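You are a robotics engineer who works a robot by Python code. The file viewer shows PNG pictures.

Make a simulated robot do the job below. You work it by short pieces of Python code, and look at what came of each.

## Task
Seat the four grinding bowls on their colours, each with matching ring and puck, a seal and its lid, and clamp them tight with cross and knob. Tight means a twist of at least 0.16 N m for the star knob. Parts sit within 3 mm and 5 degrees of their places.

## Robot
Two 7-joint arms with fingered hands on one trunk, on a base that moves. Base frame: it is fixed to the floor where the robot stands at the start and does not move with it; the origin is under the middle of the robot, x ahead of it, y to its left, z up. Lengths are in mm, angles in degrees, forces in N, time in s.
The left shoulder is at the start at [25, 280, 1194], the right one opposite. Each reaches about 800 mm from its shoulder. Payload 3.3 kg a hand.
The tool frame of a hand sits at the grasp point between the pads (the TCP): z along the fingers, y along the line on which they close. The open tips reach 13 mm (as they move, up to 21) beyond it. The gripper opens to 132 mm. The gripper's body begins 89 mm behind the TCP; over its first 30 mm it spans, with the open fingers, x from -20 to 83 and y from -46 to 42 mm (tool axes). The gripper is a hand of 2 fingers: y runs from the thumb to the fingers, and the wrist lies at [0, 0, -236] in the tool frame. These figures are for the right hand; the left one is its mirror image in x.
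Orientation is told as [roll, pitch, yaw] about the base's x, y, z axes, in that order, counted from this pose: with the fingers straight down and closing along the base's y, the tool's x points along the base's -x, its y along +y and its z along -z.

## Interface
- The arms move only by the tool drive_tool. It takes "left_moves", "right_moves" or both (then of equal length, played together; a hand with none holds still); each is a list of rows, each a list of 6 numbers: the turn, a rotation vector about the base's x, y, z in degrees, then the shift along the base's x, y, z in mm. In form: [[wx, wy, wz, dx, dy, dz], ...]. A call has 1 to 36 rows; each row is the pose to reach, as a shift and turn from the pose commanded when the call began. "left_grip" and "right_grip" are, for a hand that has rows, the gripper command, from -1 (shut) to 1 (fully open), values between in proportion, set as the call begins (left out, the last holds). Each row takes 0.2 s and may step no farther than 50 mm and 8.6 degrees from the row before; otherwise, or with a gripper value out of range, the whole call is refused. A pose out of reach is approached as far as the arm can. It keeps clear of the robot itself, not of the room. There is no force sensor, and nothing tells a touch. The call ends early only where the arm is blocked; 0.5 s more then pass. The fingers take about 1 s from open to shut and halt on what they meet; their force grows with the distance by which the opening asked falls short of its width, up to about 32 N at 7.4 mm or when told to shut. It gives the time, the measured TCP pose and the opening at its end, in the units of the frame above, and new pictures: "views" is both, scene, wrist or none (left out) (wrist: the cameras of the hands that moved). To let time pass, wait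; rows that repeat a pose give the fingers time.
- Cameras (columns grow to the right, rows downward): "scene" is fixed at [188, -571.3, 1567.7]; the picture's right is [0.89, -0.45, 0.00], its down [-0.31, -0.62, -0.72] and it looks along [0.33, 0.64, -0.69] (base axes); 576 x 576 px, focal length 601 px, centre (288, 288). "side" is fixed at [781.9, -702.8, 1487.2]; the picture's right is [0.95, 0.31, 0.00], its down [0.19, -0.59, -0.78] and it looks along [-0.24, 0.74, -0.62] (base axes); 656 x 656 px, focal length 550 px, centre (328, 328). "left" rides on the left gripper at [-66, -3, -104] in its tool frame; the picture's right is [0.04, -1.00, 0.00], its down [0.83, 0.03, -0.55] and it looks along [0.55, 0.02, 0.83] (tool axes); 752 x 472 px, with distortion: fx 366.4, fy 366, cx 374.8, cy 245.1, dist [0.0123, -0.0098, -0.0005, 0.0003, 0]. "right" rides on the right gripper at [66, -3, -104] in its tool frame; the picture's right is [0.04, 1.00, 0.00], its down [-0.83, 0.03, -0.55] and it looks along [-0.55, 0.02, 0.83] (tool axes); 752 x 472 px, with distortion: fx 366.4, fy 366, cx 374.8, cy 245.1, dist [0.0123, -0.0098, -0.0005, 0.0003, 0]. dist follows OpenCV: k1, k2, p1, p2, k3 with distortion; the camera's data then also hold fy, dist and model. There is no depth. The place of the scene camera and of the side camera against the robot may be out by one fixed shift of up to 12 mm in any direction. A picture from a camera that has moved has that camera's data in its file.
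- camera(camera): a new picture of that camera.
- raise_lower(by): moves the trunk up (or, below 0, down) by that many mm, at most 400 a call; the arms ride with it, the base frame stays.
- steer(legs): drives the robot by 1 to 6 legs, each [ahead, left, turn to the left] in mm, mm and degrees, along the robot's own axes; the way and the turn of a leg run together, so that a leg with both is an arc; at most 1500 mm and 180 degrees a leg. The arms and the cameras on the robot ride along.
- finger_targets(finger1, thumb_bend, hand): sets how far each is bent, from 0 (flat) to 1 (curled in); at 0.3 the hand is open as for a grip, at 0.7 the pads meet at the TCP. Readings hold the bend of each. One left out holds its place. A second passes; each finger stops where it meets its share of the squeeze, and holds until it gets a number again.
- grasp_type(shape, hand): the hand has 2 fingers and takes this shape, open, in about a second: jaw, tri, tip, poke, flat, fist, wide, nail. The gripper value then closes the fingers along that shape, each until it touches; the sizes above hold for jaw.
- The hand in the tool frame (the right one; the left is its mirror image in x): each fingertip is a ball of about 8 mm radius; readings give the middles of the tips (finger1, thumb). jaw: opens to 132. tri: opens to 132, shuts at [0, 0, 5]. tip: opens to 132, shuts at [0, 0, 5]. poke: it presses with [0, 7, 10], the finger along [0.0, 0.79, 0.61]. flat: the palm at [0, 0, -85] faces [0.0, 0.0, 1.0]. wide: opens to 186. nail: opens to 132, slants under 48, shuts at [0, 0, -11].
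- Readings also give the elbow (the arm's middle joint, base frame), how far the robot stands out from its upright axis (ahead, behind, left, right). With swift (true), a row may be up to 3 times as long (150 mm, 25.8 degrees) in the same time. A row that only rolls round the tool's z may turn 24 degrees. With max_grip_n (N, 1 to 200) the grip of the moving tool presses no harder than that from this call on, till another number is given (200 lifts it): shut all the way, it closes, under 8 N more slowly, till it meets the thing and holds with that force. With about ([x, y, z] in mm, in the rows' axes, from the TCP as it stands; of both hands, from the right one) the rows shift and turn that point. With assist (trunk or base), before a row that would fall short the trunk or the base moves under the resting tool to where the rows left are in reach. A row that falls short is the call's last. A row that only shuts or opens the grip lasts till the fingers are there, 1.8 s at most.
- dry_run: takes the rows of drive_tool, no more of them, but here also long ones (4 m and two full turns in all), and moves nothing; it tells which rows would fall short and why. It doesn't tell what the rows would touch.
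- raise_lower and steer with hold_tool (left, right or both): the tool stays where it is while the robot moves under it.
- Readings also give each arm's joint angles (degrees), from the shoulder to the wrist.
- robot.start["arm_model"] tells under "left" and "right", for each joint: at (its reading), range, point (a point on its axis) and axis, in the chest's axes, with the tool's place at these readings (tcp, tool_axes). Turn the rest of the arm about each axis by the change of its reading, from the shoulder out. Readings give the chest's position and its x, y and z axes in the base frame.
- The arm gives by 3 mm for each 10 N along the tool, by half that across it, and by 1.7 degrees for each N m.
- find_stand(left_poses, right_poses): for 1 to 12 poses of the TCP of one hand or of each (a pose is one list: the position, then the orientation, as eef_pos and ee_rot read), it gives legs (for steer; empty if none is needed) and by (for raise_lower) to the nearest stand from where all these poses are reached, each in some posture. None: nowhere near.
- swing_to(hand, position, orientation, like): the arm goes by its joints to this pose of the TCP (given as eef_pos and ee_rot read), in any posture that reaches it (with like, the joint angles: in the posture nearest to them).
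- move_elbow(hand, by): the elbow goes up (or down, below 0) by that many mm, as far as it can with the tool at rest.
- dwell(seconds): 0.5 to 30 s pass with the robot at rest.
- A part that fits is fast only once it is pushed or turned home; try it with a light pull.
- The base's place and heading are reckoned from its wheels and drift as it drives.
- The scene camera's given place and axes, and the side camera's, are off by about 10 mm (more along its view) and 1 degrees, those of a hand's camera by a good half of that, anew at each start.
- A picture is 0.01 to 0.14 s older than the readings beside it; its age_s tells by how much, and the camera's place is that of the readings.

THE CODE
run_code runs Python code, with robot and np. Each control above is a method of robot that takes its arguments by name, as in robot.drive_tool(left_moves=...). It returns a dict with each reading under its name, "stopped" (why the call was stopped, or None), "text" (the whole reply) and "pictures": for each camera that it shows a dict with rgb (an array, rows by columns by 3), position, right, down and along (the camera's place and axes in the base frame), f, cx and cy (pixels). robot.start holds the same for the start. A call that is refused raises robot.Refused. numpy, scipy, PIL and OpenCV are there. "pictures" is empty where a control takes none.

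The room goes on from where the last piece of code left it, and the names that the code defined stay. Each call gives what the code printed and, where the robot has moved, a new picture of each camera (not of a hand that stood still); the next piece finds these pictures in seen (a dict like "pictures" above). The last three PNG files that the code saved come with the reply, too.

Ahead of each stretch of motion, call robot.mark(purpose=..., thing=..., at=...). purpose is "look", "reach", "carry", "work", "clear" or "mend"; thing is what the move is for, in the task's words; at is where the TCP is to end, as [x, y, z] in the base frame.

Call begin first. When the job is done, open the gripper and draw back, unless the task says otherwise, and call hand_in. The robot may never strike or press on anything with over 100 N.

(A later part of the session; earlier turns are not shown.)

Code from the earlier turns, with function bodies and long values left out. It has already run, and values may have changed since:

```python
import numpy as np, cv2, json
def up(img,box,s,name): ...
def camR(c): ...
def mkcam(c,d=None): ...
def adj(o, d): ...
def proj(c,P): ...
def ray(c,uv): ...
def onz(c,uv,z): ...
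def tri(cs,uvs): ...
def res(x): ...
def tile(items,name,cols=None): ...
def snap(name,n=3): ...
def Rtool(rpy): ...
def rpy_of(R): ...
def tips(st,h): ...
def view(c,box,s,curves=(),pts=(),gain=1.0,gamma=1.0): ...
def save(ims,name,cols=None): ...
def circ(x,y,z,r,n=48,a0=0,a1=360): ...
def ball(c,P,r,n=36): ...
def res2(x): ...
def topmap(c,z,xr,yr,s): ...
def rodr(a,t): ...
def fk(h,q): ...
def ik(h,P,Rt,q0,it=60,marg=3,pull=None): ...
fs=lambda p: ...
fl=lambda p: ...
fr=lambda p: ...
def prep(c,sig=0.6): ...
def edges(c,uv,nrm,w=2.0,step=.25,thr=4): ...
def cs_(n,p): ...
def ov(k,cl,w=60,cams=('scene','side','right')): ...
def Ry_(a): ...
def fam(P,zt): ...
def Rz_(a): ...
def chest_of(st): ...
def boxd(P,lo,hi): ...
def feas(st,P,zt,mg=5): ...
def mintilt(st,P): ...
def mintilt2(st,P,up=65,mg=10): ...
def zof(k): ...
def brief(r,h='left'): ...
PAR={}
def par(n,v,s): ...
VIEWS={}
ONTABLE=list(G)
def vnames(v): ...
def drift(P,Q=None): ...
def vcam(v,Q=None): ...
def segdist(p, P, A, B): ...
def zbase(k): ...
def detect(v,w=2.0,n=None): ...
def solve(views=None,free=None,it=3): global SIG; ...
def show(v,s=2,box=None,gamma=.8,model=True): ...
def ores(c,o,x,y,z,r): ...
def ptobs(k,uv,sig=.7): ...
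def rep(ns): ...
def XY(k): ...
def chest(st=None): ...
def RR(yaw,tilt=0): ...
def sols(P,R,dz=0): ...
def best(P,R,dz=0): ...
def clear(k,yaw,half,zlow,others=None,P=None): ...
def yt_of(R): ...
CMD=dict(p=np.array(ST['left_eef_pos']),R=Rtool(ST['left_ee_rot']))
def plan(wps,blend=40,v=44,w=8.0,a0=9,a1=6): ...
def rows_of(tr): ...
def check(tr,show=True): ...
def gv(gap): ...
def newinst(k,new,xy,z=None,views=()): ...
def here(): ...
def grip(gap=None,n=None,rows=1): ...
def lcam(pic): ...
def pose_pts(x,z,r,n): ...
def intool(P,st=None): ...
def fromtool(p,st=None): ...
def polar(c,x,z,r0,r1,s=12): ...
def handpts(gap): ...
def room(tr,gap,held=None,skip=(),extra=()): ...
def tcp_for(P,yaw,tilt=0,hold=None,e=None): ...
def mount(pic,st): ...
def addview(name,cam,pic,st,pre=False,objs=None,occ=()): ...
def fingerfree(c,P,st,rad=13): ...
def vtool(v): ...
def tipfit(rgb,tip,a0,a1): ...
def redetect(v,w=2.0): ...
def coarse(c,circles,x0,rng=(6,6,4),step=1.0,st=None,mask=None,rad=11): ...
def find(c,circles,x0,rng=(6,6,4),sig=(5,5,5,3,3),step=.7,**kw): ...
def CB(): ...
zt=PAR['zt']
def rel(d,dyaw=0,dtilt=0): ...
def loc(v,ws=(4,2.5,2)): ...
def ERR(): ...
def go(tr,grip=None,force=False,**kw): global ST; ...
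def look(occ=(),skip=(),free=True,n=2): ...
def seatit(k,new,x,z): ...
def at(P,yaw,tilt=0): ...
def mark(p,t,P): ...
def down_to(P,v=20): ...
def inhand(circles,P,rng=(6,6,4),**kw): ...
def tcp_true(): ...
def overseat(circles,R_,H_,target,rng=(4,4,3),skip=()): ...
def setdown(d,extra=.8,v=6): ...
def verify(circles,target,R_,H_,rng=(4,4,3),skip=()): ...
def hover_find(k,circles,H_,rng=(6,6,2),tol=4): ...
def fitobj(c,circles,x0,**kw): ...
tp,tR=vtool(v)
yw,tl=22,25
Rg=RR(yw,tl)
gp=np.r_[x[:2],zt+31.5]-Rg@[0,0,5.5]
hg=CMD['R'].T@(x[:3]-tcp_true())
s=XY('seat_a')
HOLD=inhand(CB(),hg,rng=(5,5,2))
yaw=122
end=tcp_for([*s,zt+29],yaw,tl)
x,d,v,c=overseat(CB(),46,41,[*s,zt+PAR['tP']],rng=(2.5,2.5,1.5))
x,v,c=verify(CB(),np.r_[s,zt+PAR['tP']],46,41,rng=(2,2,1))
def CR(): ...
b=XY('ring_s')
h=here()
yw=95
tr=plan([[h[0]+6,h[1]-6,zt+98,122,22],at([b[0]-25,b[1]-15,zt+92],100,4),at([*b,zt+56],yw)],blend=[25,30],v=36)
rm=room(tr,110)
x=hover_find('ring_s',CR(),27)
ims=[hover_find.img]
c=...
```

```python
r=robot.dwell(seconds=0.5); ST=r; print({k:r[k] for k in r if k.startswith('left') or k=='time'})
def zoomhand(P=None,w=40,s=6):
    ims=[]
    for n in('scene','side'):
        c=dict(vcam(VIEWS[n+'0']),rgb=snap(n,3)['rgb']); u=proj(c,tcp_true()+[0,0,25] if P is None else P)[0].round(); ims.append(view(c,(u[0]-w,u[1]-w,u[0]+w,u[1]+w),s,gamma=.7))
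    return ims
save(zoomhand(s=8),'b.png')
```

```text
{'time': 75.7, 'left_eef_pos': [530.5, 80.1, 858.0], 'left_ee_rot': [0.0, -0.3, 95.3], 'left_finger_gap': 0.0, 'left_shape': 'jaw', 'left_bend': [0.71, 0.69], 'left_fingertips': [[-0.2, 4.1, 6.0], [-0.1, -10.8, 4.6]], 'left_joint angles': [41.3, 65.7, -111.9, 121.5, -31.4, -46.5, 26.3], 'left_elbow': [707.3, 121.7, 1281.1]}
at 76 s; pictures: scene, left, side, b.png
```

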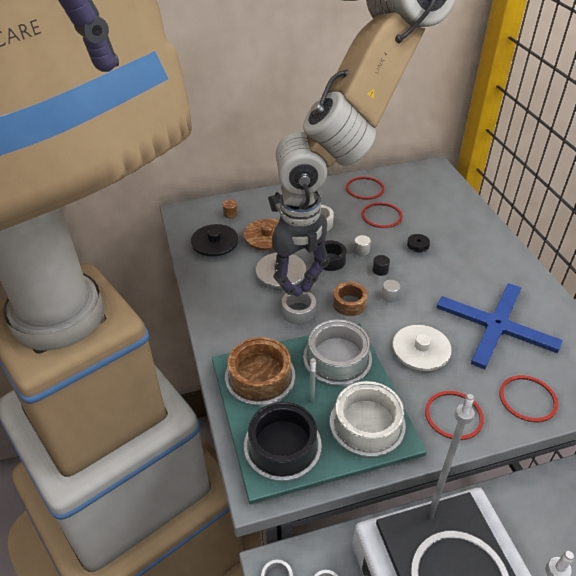

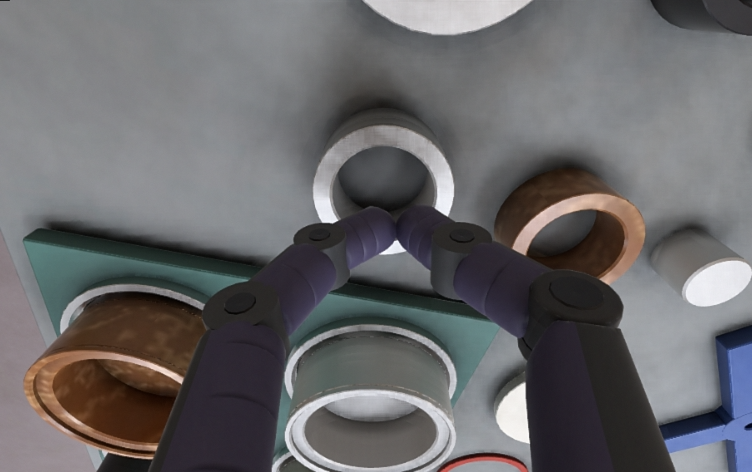

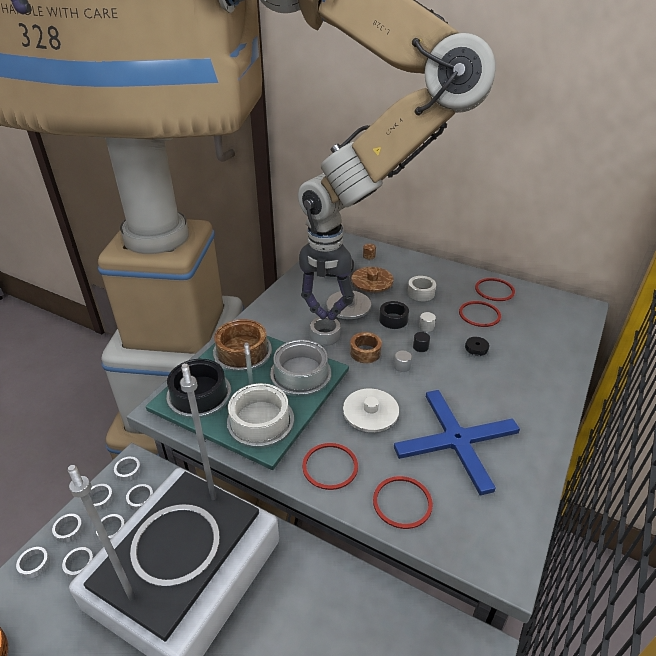

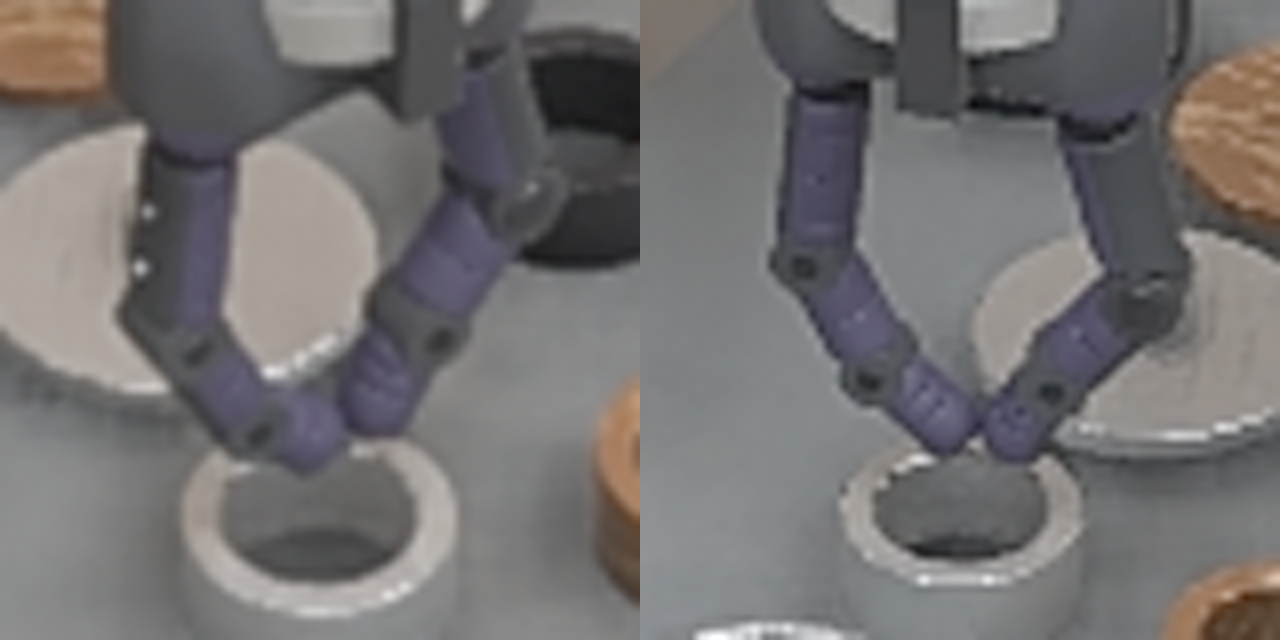

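```python
gp=np.r_[x[:2],zt+PAR['rH']-4+5.2]
print(clear('ring_s',95,44,14))
mark('reach','steel ring',gp)
h=here(); t=np.array(at(gp,95))
tr=np.r_[[h+[0,0,-1,0,0],h+[0,0,-2,0,0],h+[0,0,-4,0,0],h+[0,0,-6,0,0]]]; tr[:,:2]=t[:2]
go(tr,grip=gv(74))
assert ST['left_finger_gap']>66
go(plan([t],v=14)); hg=CMD['R'].T@(x[:3]-tcp_true())
mark('carry','steel ring',[*XY('bowl_S'),zt+66]); grip(n=8)
HOLD=inhand(CR(),hg,rng=(5,5,1.5),sig=(3,3,1,1,1))
save(view(inhand.c,(230,80,550,340),3,fitobj.curves,gamma=.8),'a.png')
```

```text
9.849325846751789
t 76.9 n 4 pos [531.4, 80.7, 853.6] err [1.7 0.2 1.8] [0.4 0.  0.3] gap 74.0 [[45.3, 5.2], [-45.0, 4.5]] q [41, 65, -112, 120, -31, -46, 26] Ev 249 cz 1396.6
t 77.9 n 3 pos [529.9, 79.1, 829.7] err [ 0.2 -1.4  0.2] [0.4 0.  0.3] gap 74.0 [[45.3, 5.2], [-45.0, 4.5]] q [38, 62, -112, 115, -26, -44, 23] Ev 242 cz 1396.6
t 79.5 n 1 pos [530.3, 79.3, 829.6] err [ 0.6 -1.2  0.1] [0.3 0.  0.3] gap 51.9 [[34.0, 5.5], [-33.8, 3.6]] q [38, 62, -112, 115, -26, -45, 23] Ev 242 cz 1396.5
fit [529.3, 81.7, 802.8, -0.4, 0.3] n 124 med 0.42
hold [-1.47 -0.38 27.38]
at 80 s; pictures: scene, left, side, a.png
```

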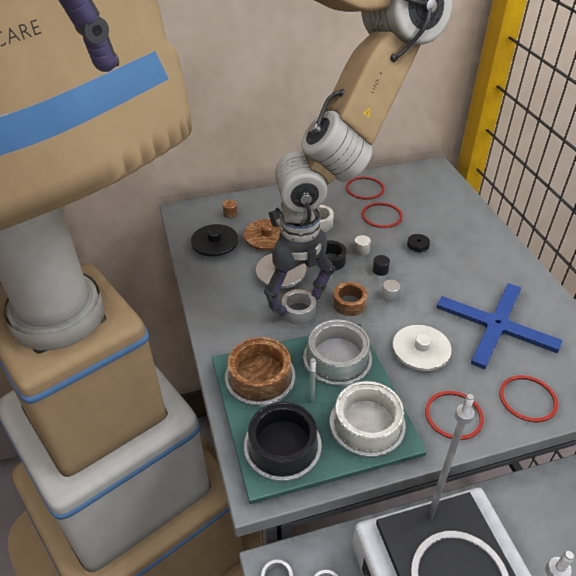

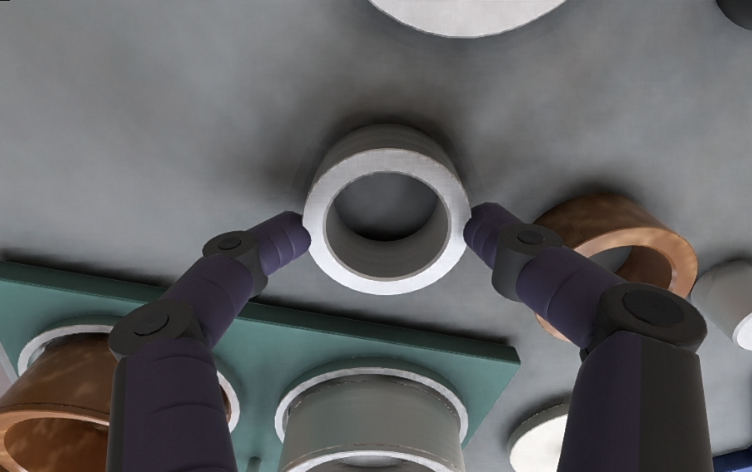

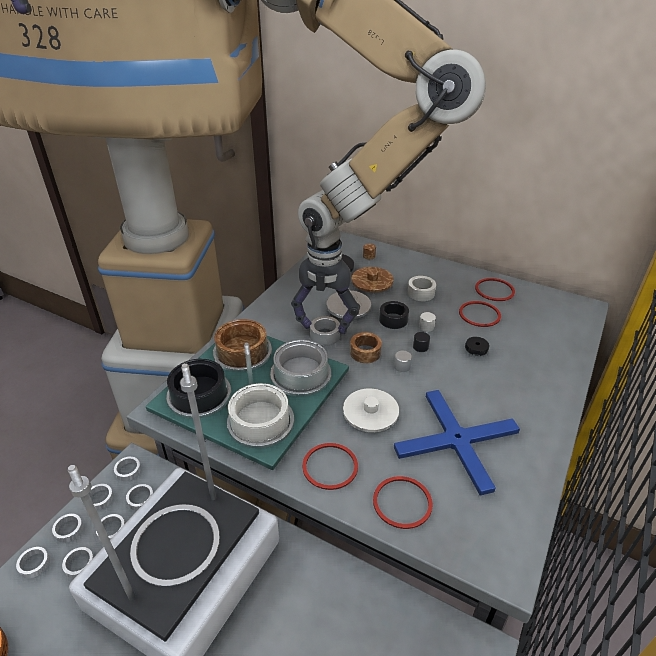

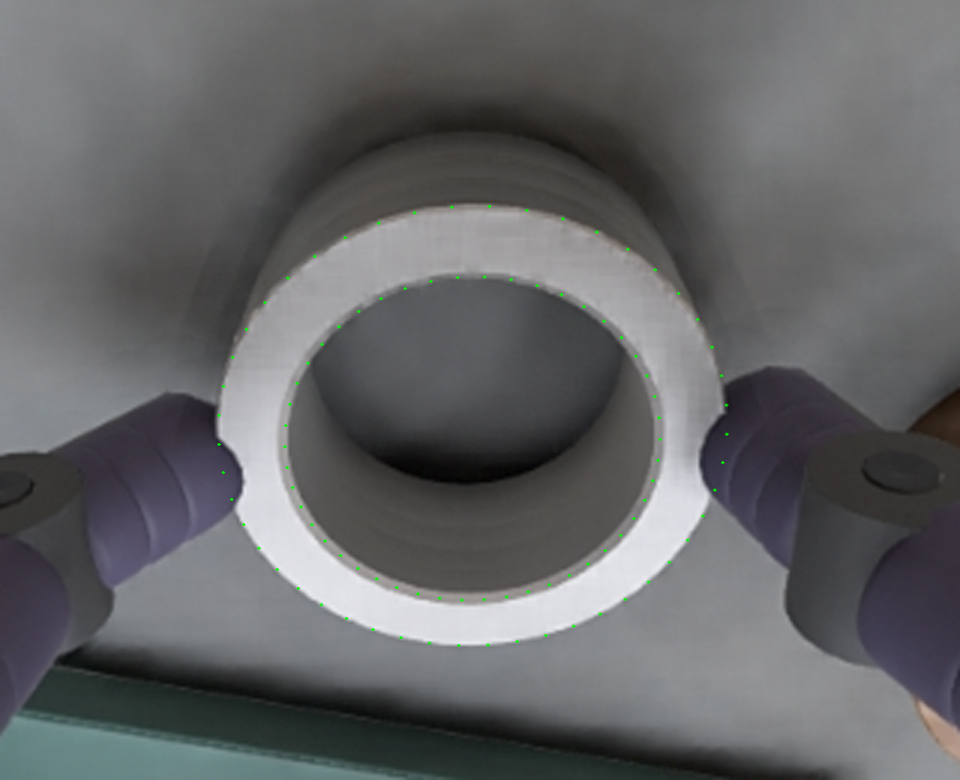

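```python
def BZ(): return zt+PAR['tP']
def inbowl(K,circles,R_,H_,rng=(3,3,2),sig=(3,3,3,3,3)):
    P=tcp_true()+CMD['R']@HOLD; v,c=look(occ=[(P[:2],P[2],P[2]+H_,R_+2)]); tp,tR=vtool(v)
    xb=find(c,CB(),[*XY(K),BZ(),0,0],rng=(2,2,0),sig=(2,2,.3,.2,.2),st=v['st']); cb=[(a,(255,0,0)) for a in fitobj.curves]
    x=find(c,circles,[*(tp+tR@HOLD),0,0],rng=rng,sig=sig); d=xb[:3]-x[:3]
    print('hold',(tR.T@(x[:3]-tp)).round(2),'bowl vs map',(xb[:2]-XY(K)).round(1),'part to bowl base',d.round(2),'tcp over bowl base',round(tp[2]-xb[2],1))
    inbowl.img=view(c,(190,40,590,370),2,fitobj.curves+cb,gamma=.8); return x,d,tp[2]-xb[2]
K='bowl_S'; s=XY(K); h=here(); yaw=95
end=tcp_for([*s,BZ()+30],yaw)
tr=plan([[*h[:2],zt+112,95,0],[*end[:2],zt+112,yaw,0],end],blend=[25,20],v=32,a0=5,a1=4)
rm=room(tr,54,(HOLD,29,26),skip=['ring_s',K,'seat_s']); print(rm, tr[:,2].round().tolist())
go(tr); ONTABLE.remove('ring_s')
x,d,hz=inbowl(K,CR(),29,26.4); save(inbowl.img,'a.png')
```

```text
{'ring_a': 17, 'lid_s': 27, 'bowl_A': 35, 'post': 37} [833.0, 843.0, 859.0, 879.0, 904.0, 914.0, 914.0, 914.0, 914.0, 909.0, 895.0, 883.0, 876.0, 873.0]
t 82.8 n 14 pos [529.3, -52.2, 873.8] err [ 0.4 -0.8 -0. ] [0.4 0.  0.3] gap 51.8 [[34.0, 5.5], [-33.8, 3.6]] q [58, 52, -105, 109, -56, -31, 44] Ev 157 cz 1396.4
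L16 (552, 0.4) tool [528.5 -51.9 874.6] vs cmd [-2.7  2.   1.9] vs read [-0.8  0.3  0.8]
fit [529.4, -50.3, 816.5, -0.0, 0.0] n 98 med 0.34
fit [528.7, -50.3, 847.4, -0.6, 0.3] n 113 med 0.54
hold [-1.45 -0.36 27.27] bowl vs map [ 0.3 -0.4] part to bowl base [  0.73  -0.06 -30.89] tcp over bowl base 58.1
at 83 s; pictures: scene, left, side, a.png
```

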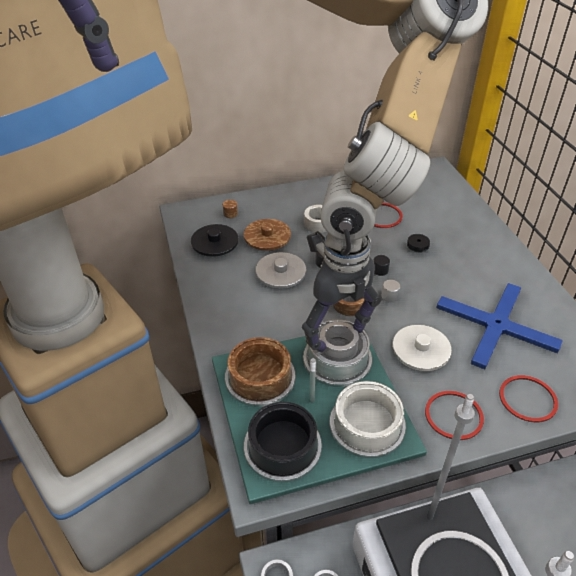

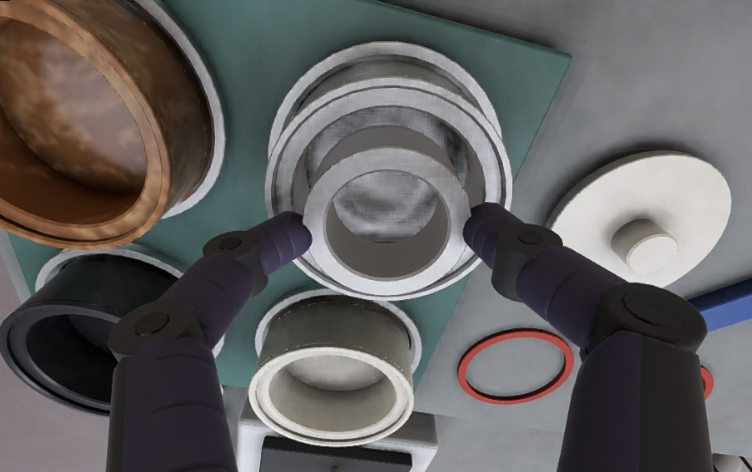

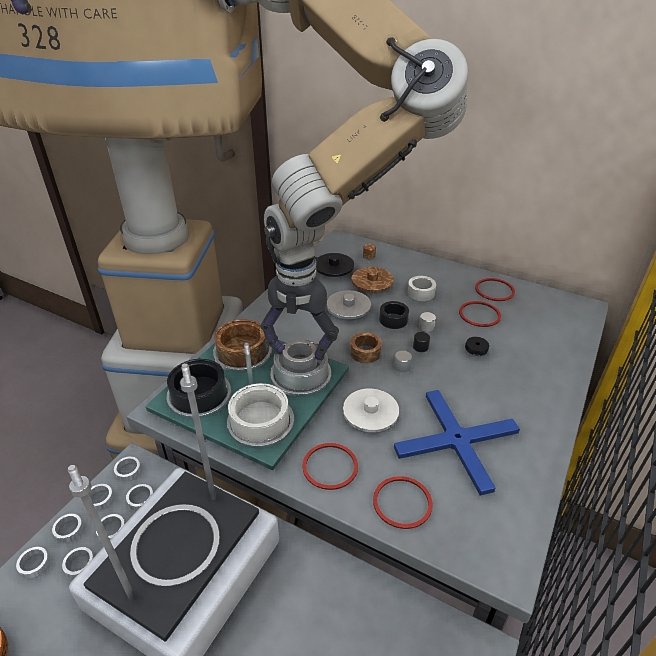

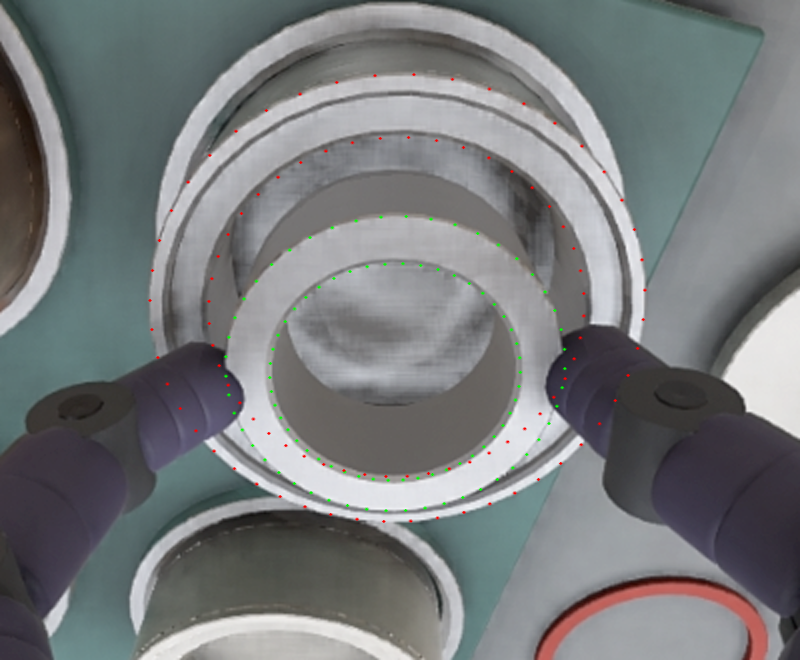

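```python
go(plan([rel([d[0],d[1],52-hz])],v=4,a0=2,a1=1.5))
mark('clear','steel ring',CMD['p']); grip(60)
def incheck(K,circles,R_,H_,z0,rng=(7,7,2)):
    v,c=look(); xb=find(c,CB(),[*XY(K),BZ(),0,0],rng=(2,2,0),sig=(2,2,.3,.2,.2)); cb=[(a,(255,0,0)) for a in fitobj.curves]
    x=find(c,circles,[*xb[:2],xb[2]+z0,0,0],rng=rng,sig=(5,5,2,2,2)); print('IN BOWL',(x[:3]-xb[:3]).round(2),'tilt',x[3:].round(1),'bowl vs seat',(xb[:2]-XY('seat_'+K[-1].lower())).round(1))
    incheck.img=view(c,(190,40,590,370),2,fitobj.curves+cb,gamma=.8); return x,xb
x,xb=incheck(K,CR(),29,26.4,9); save(incheck.img,'a.png')
```

```text
t 83.8 n 3 pos [530.0, -52.7, 868.8] err [ 0.4 -1.1  0.7] [0.3 0.  0.3] gap 51.8 [[34.0, 5.5], [-33.8, 3.6]] q [57, 51, -105, 108, -55, -31, 42] Ev 160 cz 1396.4
t 85.1 n 1 pos [529.9, -52.6, 869.1] err [ 0.3 -1.   1. ] [0.3 0.1 0.3] gap 58.6 [[37.6, 5.1], [-37.5, 4.0]] q [57, 51, -105, 108, -55, -31, 42] Ev 161 cz 1397.3
L17 (568, 0.38) tool [529.7 -52.  868.7] vs cmd [-2.2  2.   2.1] vs read [-0.2  0.6 -0.4]
fit [529.4, -50.1, 816.6, -0.0, 0.1] n 140 med 0.34
fit [529.0, -53.3, 826.1, -0.1, 0.1] n 140 med 0.27
IN BOWL [-0.36 -3.19  9.56] tilt [-0.1  0.1] bowl vs seat [0.5 0.3]
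at 85 s; pictures: scene, left, side, a.png
```

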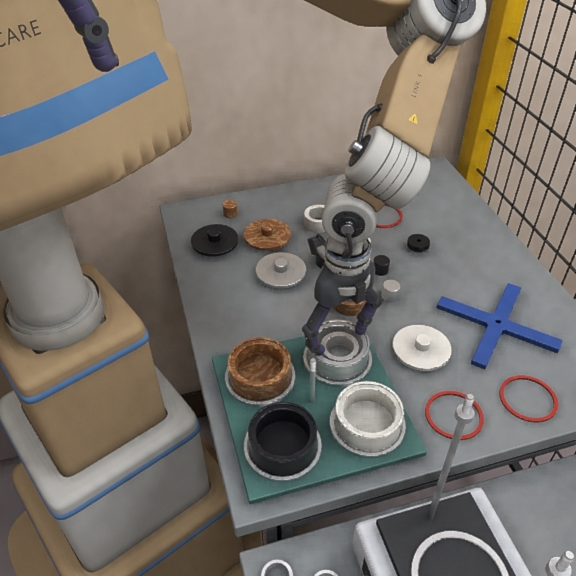

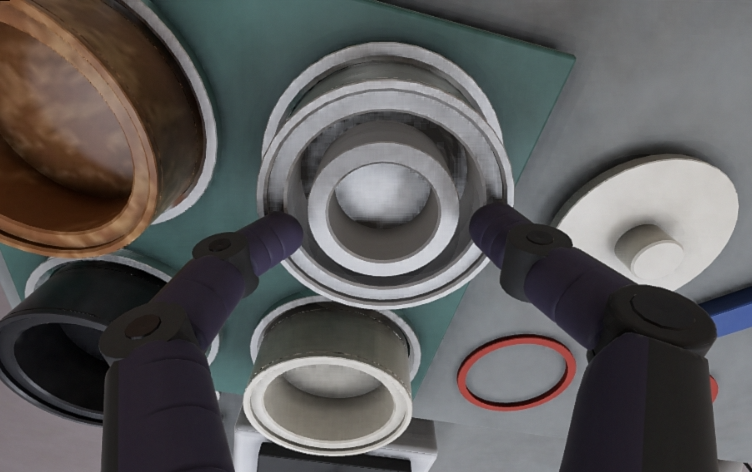

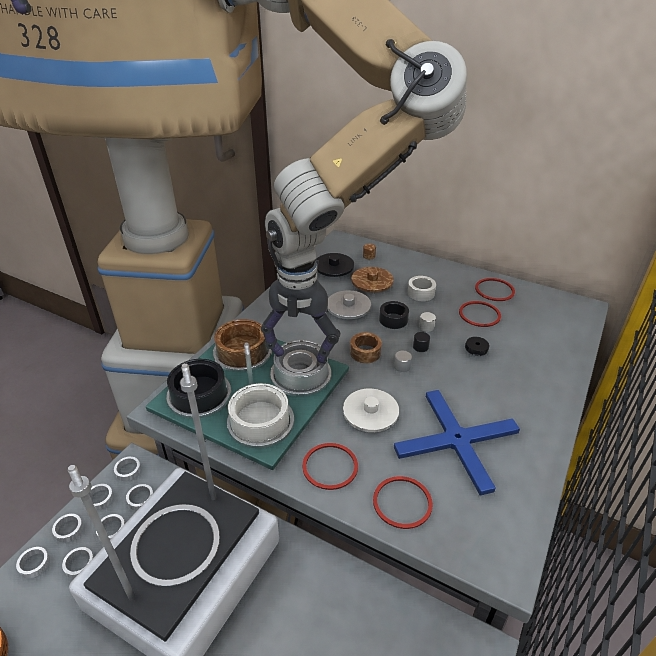

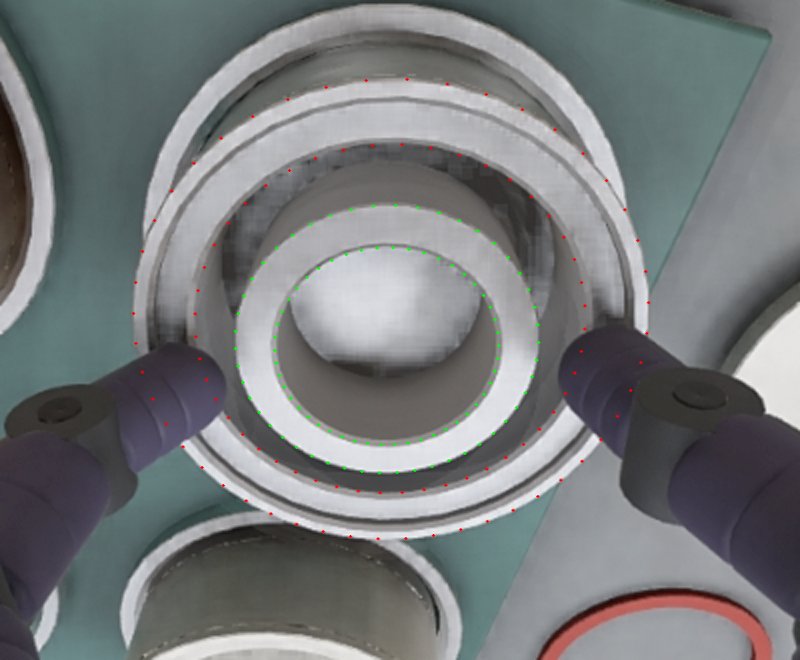

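```python
RINGOFF={'S':x[:2]-xb[:2]}
def okfit(tag,lim=.7):
    assert fitobj.med<lim,tag+' poor fit'
def pick(k,circles,H_,zb,yw,tl,n,gap,thing,dest,rng=(6,6,2),xb=0.0,free=None):
    """from the hover: find the part, go down, trim, close. zb = height of the tip centres over the table"""
    v,c=look(skip=[k]); tp,tR=vtool(v)
    x=find(c,circles,[*XY(k),zt,0,0],rng=rng,sig=(5,5,1,.5,.5)); mv=x[:2]-XY(k); print('moved',mv.round(1))
    if np.linalg.norm(mv)>4 or fitobj.med>.7 or abs(x[2]-zt)>2:
        save(view(c,(0,0,752,472),1.5,fitobj.curves,gamma=.7),'a.png'); raise RuntimeError('part not where expected')
    v['objs'].append(k); redetect(v)
    R=RR(yw,tl); gp=np.r_[x[:2],x[2]+zb]-R@[xb,0,4.8]; d=gp-tp; h=here()
    go(plan([rel([d[0],d[1],d[2]*.35]),rel(d)],blend=8,v=18))
    hd=inhand(circles,R.T@(x[:3]-gp),rng=(3,3,1.5),sig=(3,3,1,.5,.5))
    e=R@(hd-R.T@(x[:3]-gp)); print('trim',e.round(2))
    if np.linalg.norm(e)>3.5: raise RuntimeError('large trim')
    if abs((R.T@e)[0])>.5 or np.linalg.norm(e)>1.2: go(np.array([rel(e)]),force=True)
    mark('carry',thing,dest); grip(n=n)
    return inhand(circles,R.T@(x[:3]-gp),rng=(4,4,1.5),sig=(3,3,1,1,1))
def travel(P,yw,tl=0,zc=None,via=(),gap=None,chk=60,held=None,skip=(),up=None,v=44,a0=9,a1=6,minroom=4,b0=25,b1=25):
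    h=here(); zc=zc or zt+105; P=np.array(P,float)
    w=[[*h[:2],up or zc,*h[3:]]]+[list(a) for a in via]+[[*P[:2],zc,yw,tl],[*P,yw,tl]]
    tr=plan(w,blend=[b0]+[70]*len(via)+[b1],v=v,a0=a0,a1=a1)
    rm=room(tr,chk,held,skip=skip); print(rm); assert min(rm.values())>=minroom,rm
    return go(tr,grip=None if gap is None else gv(gap))
def ring_in(K,d,hz):
    go(plan([rel([d[0],d[1],52-hz])],v=4,a0=2,a1=1.5)); mark('clear','ring',CMD['p']); grip(60)
    x,xb=incheck(K,CR(),29,26.4,9.5); RINGOFF[K[-1]]=x[:2]-xb[:2]
k='ring_a'; b=XY(k); print({a:round(clear(k,a,46,14)) for a in range(0,180,15)})
yw=45; mark('reach','agate ring',[*b,zt+27])
h=here(); tr=plan([[*h[:2],h[2]+22,95,0],at([*b,zt+85],yw),at([*b,zt+50],yw)],blend=[14,25],v=36)
print(room(tr,74,skip=['bowl_S']))
go(tr[:2]); go(tr[2:],grip=gv(74))
HOLD=pick(k,CR(),26.4,22.4,yw,0,8,74,'agate ring',[*XY('bowl_A'),zt+67])
K='bowl_A'; s=XY(K); yaw=70
travel(tcp_for([*s,BZ()+30],yaw)[:3],yaw,zc=zt+112,chk=54,held=(HOLD,29,26),skip=[k,K,'seat_a'],v=36,a0=6,a1=4); ONTABLE.remove(k)
x,d,hz=inbowl(K,CR(),29,26.4); save(inbowl.img,'a.png')
```

```text
{0: 32, 15: 39, 30: 32, 45: 19, 60: 8, 75: 1, 90: 4, 105: 14, 120: 26, 135: 26, 150: 26, 165: 30}
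{'ring_a': 14, 'puck_s': 25, 'bowl_A': 27, 'seat_s': 33}
t 86.0 n 2 pos [534.1, -48.1, 887.2] err [ 0.8 -0.6 -1.1] [0.1 0.1 0. ] gap 61.2 [[37.6, 5.1], [-38.5, 4.1]] q [60, 54, -106, 112, -57, -31, 43] Ev 165 cz 1397.7
t 88.5 n 10 pos [618.3, 57.9, 851.3] err [ 2.   0.9 -0.6] [0.1 0.  0.1] gap 72.6 [[44.9, 4.9], [-45.1, 4.5]] q [50, 73, -115, 110, -29, -29, -34] Ev 267 cz 1396.2
L18 (297, 0.73) tool [617.1  57.  852.2] vs cmd [-1.4  2.1  2.1] vs read [-1.2 -0.9  0.9]
fit [616.4, 57.2, 801.9, -0.3, 0.4] n 146 med 0.64
moved [0.1 0.2]
t 89.7 n 4 pos [618.0, 56.7, 827.5] err [ 2.1 -0.5 -1.4] [0.1 0.  0.1] gap 72.6 [[44.9, 4.9], [-45.1, 4.5]] q [46, 69, -115, 104, -26, -28, -35] Ev 257 cz 1396.2
fit [616.7, 58.5, 801.7, 0.1, 0.3] n 139 med 0.68
hold [-1.73  0.36 25.68]
trim [0.97 1.48 1.52]
t 90.2 n 1 pos [617.5, 58.5, 829.4] err [ 0.7 -0.1 -1. ] [0.1 0.  0.1] gap 72.6 [[44.9, 4.9], [-45.1, 4.5]] q [46, 70, -115, 105, -25, -28, -35] Ev 256 cz 1396.2
t 91.9 n 1 pos [617.9, 58.5, 829.2] err [ 1.1 -0.1 -1.2] [0.1 0.  0.1] gap 52.0 [[34.3, 4.5], [-34.6, 3.8]] q [46, 70, -115, 105, -25, -28, -36] Ev 256 cz 1396.2
fit [618.0, 57.4, 801.6, 0.3, 0.5] n 116 med 0.51
hold [ 0.03 -0.17 26.53]
{'puck_s': 22, 'bowl_S': 32, 'post': 40, 'seat_k': 46}
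t 95.6 n 16 pos [408.4, -30.0, 871.8] err [ 1.  -1.2 -1.2] [ 0.1 -0.  -0.1] gap 51.6 [[34.3, 4.5], [-34.6, 3.8]] q [60, 28, -114, 114, -64, -40, 51] Ev 67 cz 1395.5
L19 (392, 0.51) tool [407.8 -30.  871.9] vs cmd [-1.6  0.8  0.8] vs read [-0.6  0.   0.1]
fit [407.3, -28.0, 816.4, -0.0, 0.0] n 74 med 0.64
fit [408.1, -29.6, 845.6, 0.7, 0.2] n 117 med 0.41
hold [-0.43 -0.21 26.38] bowl vs map [-0.2  0.9] part to bowl base [ -0.8    1.57 -29.19] tcp over bowl base 55.6
at 96 s; pictures: scene, left, side, a.png
```

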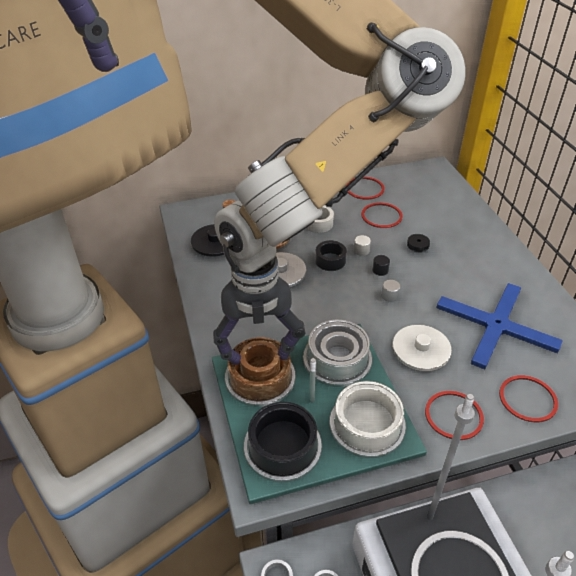

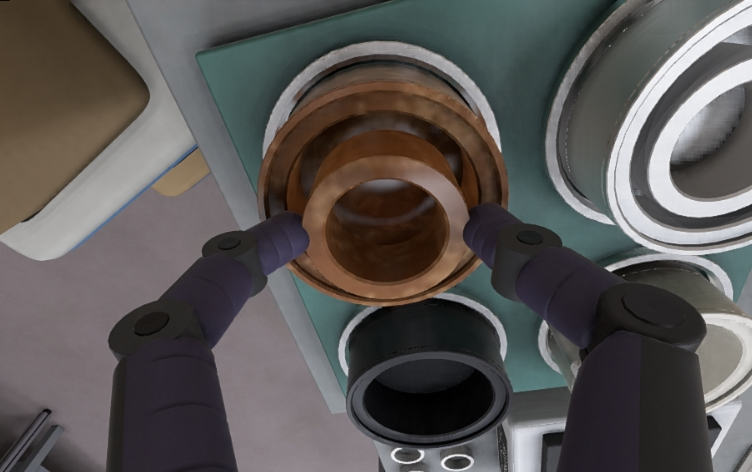

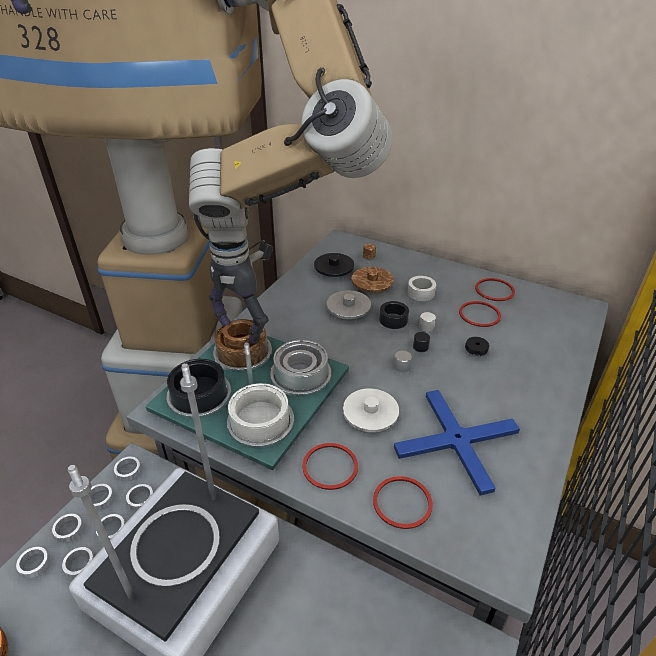

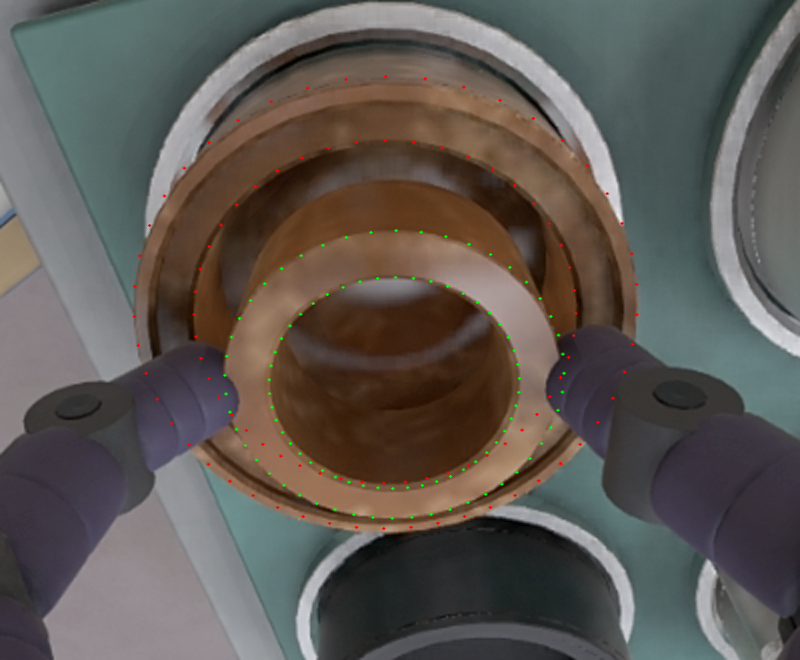

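```python
def ring_in(K,d,hz,thing):
    go(plan([rel([d[0],d[1],51.8-hz])],v=4,a0=2,a1=1.5)); mark('clear',thing,CMD['p']); grip(60)
    x,xb=incheck(K,CR(),29,26.4,9.5); RINGOFF[K[-1]]=x[:2]-xb[:2]; assert np.abs(x[3:]).max()<3 and abs(x[2]-xb[2]-9.5)<2
def leave_to(P,yw,gap,tl=0,via=(),zc=None,up=24,skip=(),v=44,minroom=4):
    """rise, then flow on to a hover while the fingers open"""
    h=here(); zc=zc or zt+92
    tr=plan([[*h[:2],h[2]+up,*h[3:]]]+[list(a) for a in via]+[at([*P[:2],max(zc,P[2]+15)],yw,tl),at(P,yw,tl)],blend=[up*.6]+[70]*len(via)+[28],v=v)
    rm=room(tr[1:],gap,skip=skip); print(rm); assert min(rm.values())>=minroom,rm
    return go(tr,grip=gv(gap))
ring_in('bowl_A',np.array([-.7,1.1]),hz,'agate ring'); im1=incheck.img
k='ring_k'; b=XY(k); print({a:round(clear(k,a,46,14)) for a in range(0,180,15)})
yw=45; mark('reach','nitride ring',[*b,zt+27])
leave_to([*b,zt+50],yw,72,via=[[520,75,zt+100,58,0]],skip=['bowl_A','seat_a'],up=28)
HOLD=pick(k,CR(),26.4,22.4,yw,0,8,72,'nitride ring',[*XY('bowl_K'),zt+67])
K='bowl_K'; s=XY(K); yaw=10
travel(tcp_for([*s,BZ()+30],yaw)[:3],yaw,zc=zt+112,via=[[400,-20,zt+114,15,0]],chk=54,held=(HOLD,29,26),skip=[k,K,'seat_k'],v=40,a0=6,a1=4); ONTABLE.remove(k)
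x,d,hz=inbowl(K,CR(),29,26.4); save([im1,inbowl.img],'a.png')
```

```text
t 96.2 n 2 pos [407.0, -28.2, 869.2] err [ 0.3 -0.2  0.1] [ 0.1  0.1 -0.1] gap 51.6 [[34.3, 4.5], [-34.6, 3.8]] q [59, 28, -114, 114, -64, -40, 50] Ev 69 cz 1395.5
t 97.2 n 1 pos [407.0, -28.5, 868.9] err [ 0.3 -0.5 -0.2] [ 0.1  0.1 -0.1] gap 59.1 [[38.1, 5.5], [-37.9, 4.2]] q [59, 28, -114, 114, -63, -40, 50] Ev 69 cz 1395.5
L20 (408, 0.53) tool [406.9 -28.4 868.8] vs cmd [-1.8  1.4  1.4] vs read [-0.1  0.1 -0.1]
fit [407.2, -28.6, 816.6, -0.1, 0.1] n 131 med 0.21
fit [407.6, -28.9, 825.8, -0.4, 0.2] n 135 med 0.29
IN BOWL [ 0.4  -0.29  9.14] tilt [-0.4  0.2] bowl vs seat [-0.1 -0.6]
{0: 31, 15: 33, 30: 24, 45: 20, 60: 10, 75: -2, 90: -6, 105: 0, 120: 12, 135: 25, 150: 29, 165: 27}
{'ring_k': 14, 'puck_w': 27, 'bowl_S': 28, 'puck_k': 30}
t 100.3 n 14 pos [643.2, 172.6, 851.9] err [-0.6  1.2  0. ] [0.4 0.  0.4] gap 72.0 [[43.8, 5.2], [-45.2, 4.9]] q [38, 84, -125, 111, -4, -25, -52] Ev 326 cz 1395.9
L21 (278, 0.66) tool [642.4 170.7 852.8] vs cmd [-3.1  1.   2.5] vs read [-0.8 -1.9  0.9]
fit [644.4, 171.9, 803.6, 0.4, -0.3] n 141 med 0.61
moved [0.6 0.5]
t 101.2 n 3 pos [646.3, 173.4, 831.3] err [0.8 1.2 1.3] [0.4 0.1 0.3] gap 72.0 [[43.8, 5.2], [-45.2, 4.9]] q [35, 80, -125, 105, -1, -24, -51] Ev 311 cz 1395.9
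fit [645.3, 173.6, 802.6, 0.1, -0.6] n 126 med 0.43
hold [ 0.82  0.45 27.62]
trim [-0.89 -0.26 -0.42]
t 101.7 n 1 pos [644.3, 171.9, 830.1] err [-0.3 -0.1  0.5] [0.4 0.1 0.4] gap 72.0 [[43.8, 5.2], [-45.2, 4.9]] q [35, 80, -125, 105, -1, -24, -50] Ev 311 cz 1395.9
t 103.2 n 1 pos [644.4, 171.6, 829.8] err [-0.2 -0.4  0.2] [0.3 0.  0.4] gap 52.9 [[34.0, 4.9], [-34.8, 3.9]] q [35, 80, -125, 105, -1, -24, -50] Ev 311 cz 1395.9
fit [645.2, 171.7, 803.0, 0.0, -0.8] n 112 med 0.41
hold [-0.57 -0.45 27.03]
{'puck_w': 21, 'lid_s': 22, 'puck_k': 31, 'bowl_A': 32}
t 107.7 n 21 pos [383.5, -149.7, 873.8] err [-0.9 -0.1  0.3] [0.1 0.2 0.3] gap 52.6 [[34.0, 4.9], [-33.8, 4.2]] q [67, 16, -112, 89, -61, -22, -20] Ev 15 cz 1397.5
L22 (193, 0.44) tool [ 383.4 -148.9  873.4] vs cmd [-3.   2.   1.6] vs read [-0.1  0.8 -0.4]
fit [385.0, -150.0, 816.5, -0.0, -0.0] n 84 med 0.25
fit [384.5, -149.0, 846.7, -0.0, -0.3] n 114 med 0.5
hold [-1.13 -0.3  26.67] bowl vs map [-0.1 -0.1] part to bowl base [  0.45  -0.99 -30.21] tcp over bowl base 56.9
at 108 s; pictures: scene, left, side, a.png
```

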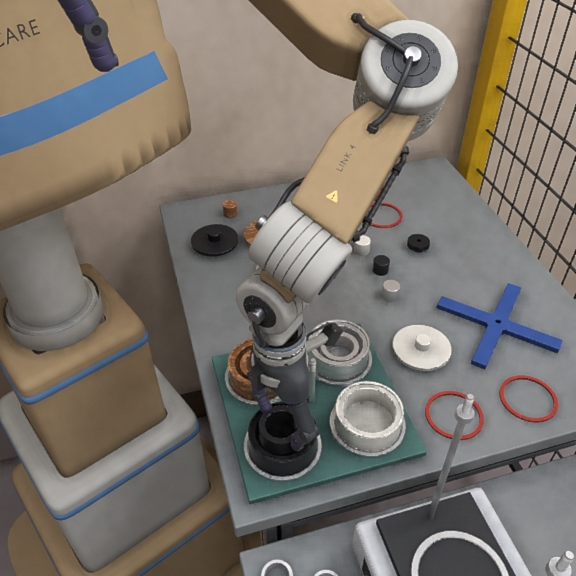

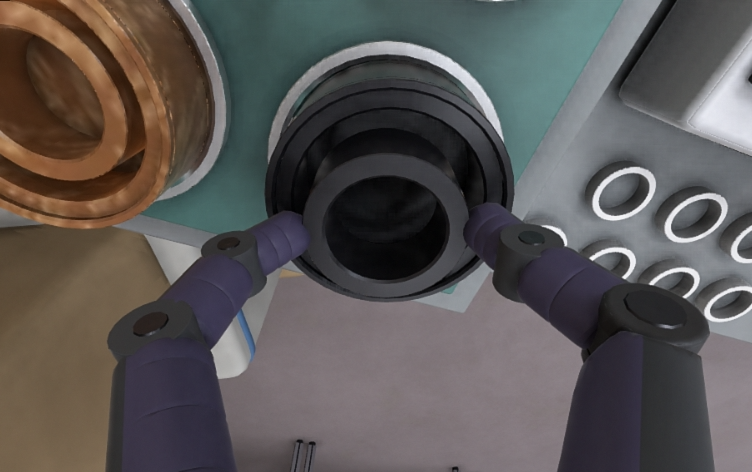

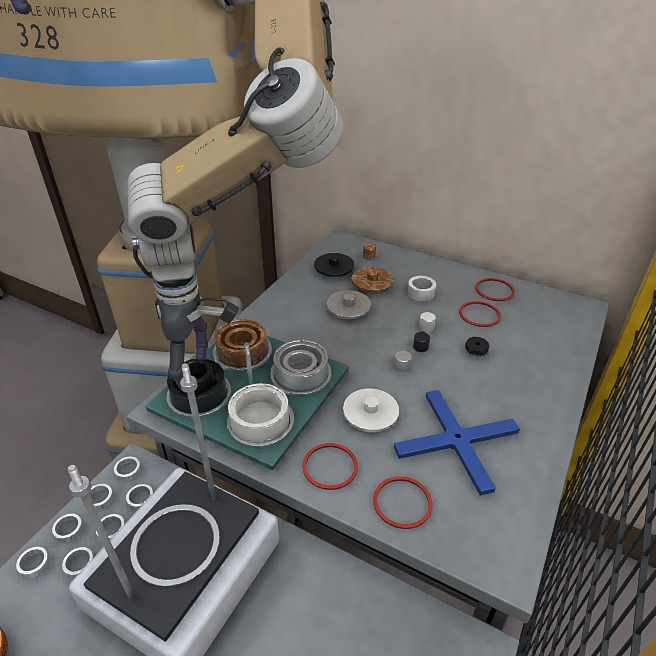

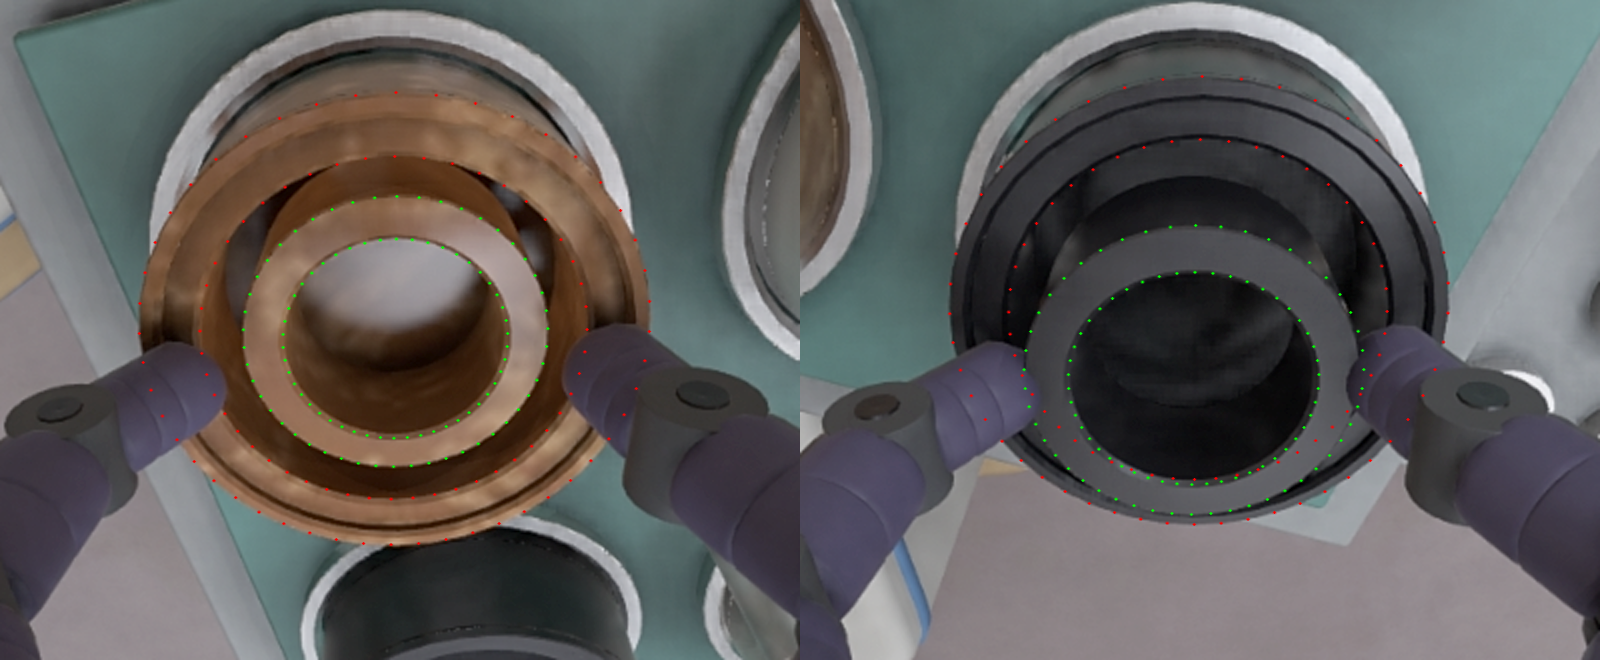

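```python
d[:2]+=(CMD['R']@[-.8,0,0])[:2]
ring_in('bowl_K',d,hz,'nitride ring'); im1=incheck.img
k='ring_w'; b=XY(k); yw=45; print(round(clear(k,yw,46,14))); mark('reach','zirconia ring',[*b,zt+27])
leave_to([*b,zt+50],yw,72,via=[[395,-30,zt+104,14,0]],skip=['bowl_K','seat_k'],up=30)
HOLD=pick(k,CR(),26.4,22.4,yw,0,8,72,'zirconia ring',[*XY('bowl_W'),zt+67],xb=.3)
K='bowl_W'; s=XY(K); yaw=45
travel(tcp_for([*s,BZ()+30],yaw)[:3],yaw,zc=zt+112,via=[[560,-90,zt+114,45,0]],chk=54,held=(HOLD,29,26),skip=[k,K,'seat_w'],v=40,a0=6,a1=4); ONTABLE.remove(k)
x,d,hz=inbowl(K,CR(),29,26.4); save([im1,inbowl.img],'a.png')
```

```text
t 108.7 n 3 pos [385.9, -149.8, 868.3] err [0.7 0.6 0. ] [0.1 0.2 0.3] gap 52.6 [[34.0, 4.9], [-33.8, 4.2]] q [67, 16, -112, 88, -60, -22, -21] Ev 14 cz 1397.5
t 109.8 n 1 pos [385.9, -149.9, 868.8] err [0.7 0.5 0.5] [0.1 0.2 0.3] gap 59.5 [[37.6, 4.7], [-37.7, 4.1]] q [67, 16, -112, 88, -60, -22, -21] Ev 14 cz 1397.5
L23 (208, 0.4) tool [ 385.4 -149.2  868.2] vs cmd [-2.2  2.5  1.5] vs read [-0.5  0.7 -0.6]
fit [385.0, -150.0, 816.4, 0.0, -0.0] n 119 med 0.2
fit [385.4, -150.1, 825.7, 0.2, 0.5] n 140 med 0.4
IN BOWL [ 0.37 -0.15  9.26] tilt [0.2 0.5] bowl vs seat [ 0.4 -0.6]
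52
{'ring_w': 14, 'bowl_A': 29, 'post': 31, 'lid_a': 40}
t 114.1 n 19 pos [678.8, 280.9, 850.9] err [-0.3 -0.2 -1. ] [ 0.1  0.1 -0.2] gap 70.6 [[43.4, 5.8], [-44.3, 3.2]] q [14, 85, -125, 99, 22, -13, -59] Ev 346 cz 1394.1
L24 (214, 0.35) tool [679.1 281.1 852. ] vs cmd [-2.5  1.7  1.9] vs read [0.3 0.2 1.1]
fit [679.4, 281.4, 803.1, 0.0, -0.0] n 141 med 0.45
moved [0.3 0.3]
t 114.9 n 3 pos [679.4, 281.7, 830.3] err [-0.1  0.   0. ] [-0.   0.3  0.3] gap 70.6 [[43.4, 5.8], [-44.3, 3.2]] q [13, 81, -125, 94, 22, -12, -56] Ev 342 cz 1394.1
fit [680.1, 282.6, 803.0, 0.1, 0.1] n 133 med 0.35
hold [-0.72  0.03 28.26]
trim [ 0.71  0.74 -1.06]
t 115.5 n 1 pos [679.6, 281.9, 827.9] err [-0.6 -0.5 -1.3] [0.1 0.2 0.3] gap 70.6 [[43.4, 5.8], [-44.3, 3.2]] q [12, 80, -125, 93, 22, -12, -56] Ev 339 cz 1394.1
t 116.9 n 1 pos [679.7, 282.0, 827.9] err [-0.5 -0.4 -1.3] [0.1 0.2 0.2] gap 52.9 [[35.2, 5.2], [-35.0, 5.3]] q [12, 80, -125, 93, 22, -12, -56] Ev 339 cz 1394.1
fit [680.7, 281.5, 802.5, -0.0, 0.2] n 123 med 0.38
hold [ 1.18 -0.1  26.32]
{'post': 28, 'bowl_S': 33, 'lid_a': 34, 'bowl_K': 41}
t 121.8 n 23 pos [507.6, -172.9, 869.8] err [ 1.5 -0.9 -3. ] [0.1 0.3 0.3] gap 52.6 [[33.7, 5.0], [-35.0, 5.3]] q [59, 34, -92, 81, -65, -22, -14] Ev 84 cz 1396.1
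L25 (294, 0.43) tool [ 506.8 -172.2  870.8] vs cmd [-2.   1.7 -0.1] vs read [-0.8  0.7  1. ]
fit [505.4, -173.0, 816.7, 0.0, 0.0] n 75 med 0.31
fit [505.7, -173.8, 843.3, -0.3, 0.1] n 126 med 0.52
hold [ 1.99 -0.38 27.54] bowl vs map [ 0.1 -0. ] part to bowl base [ -0.23   0.82 -26.6 ] tcp over bowl base 54.2
at 122 s; pictures: scene, left, side, a.png
```

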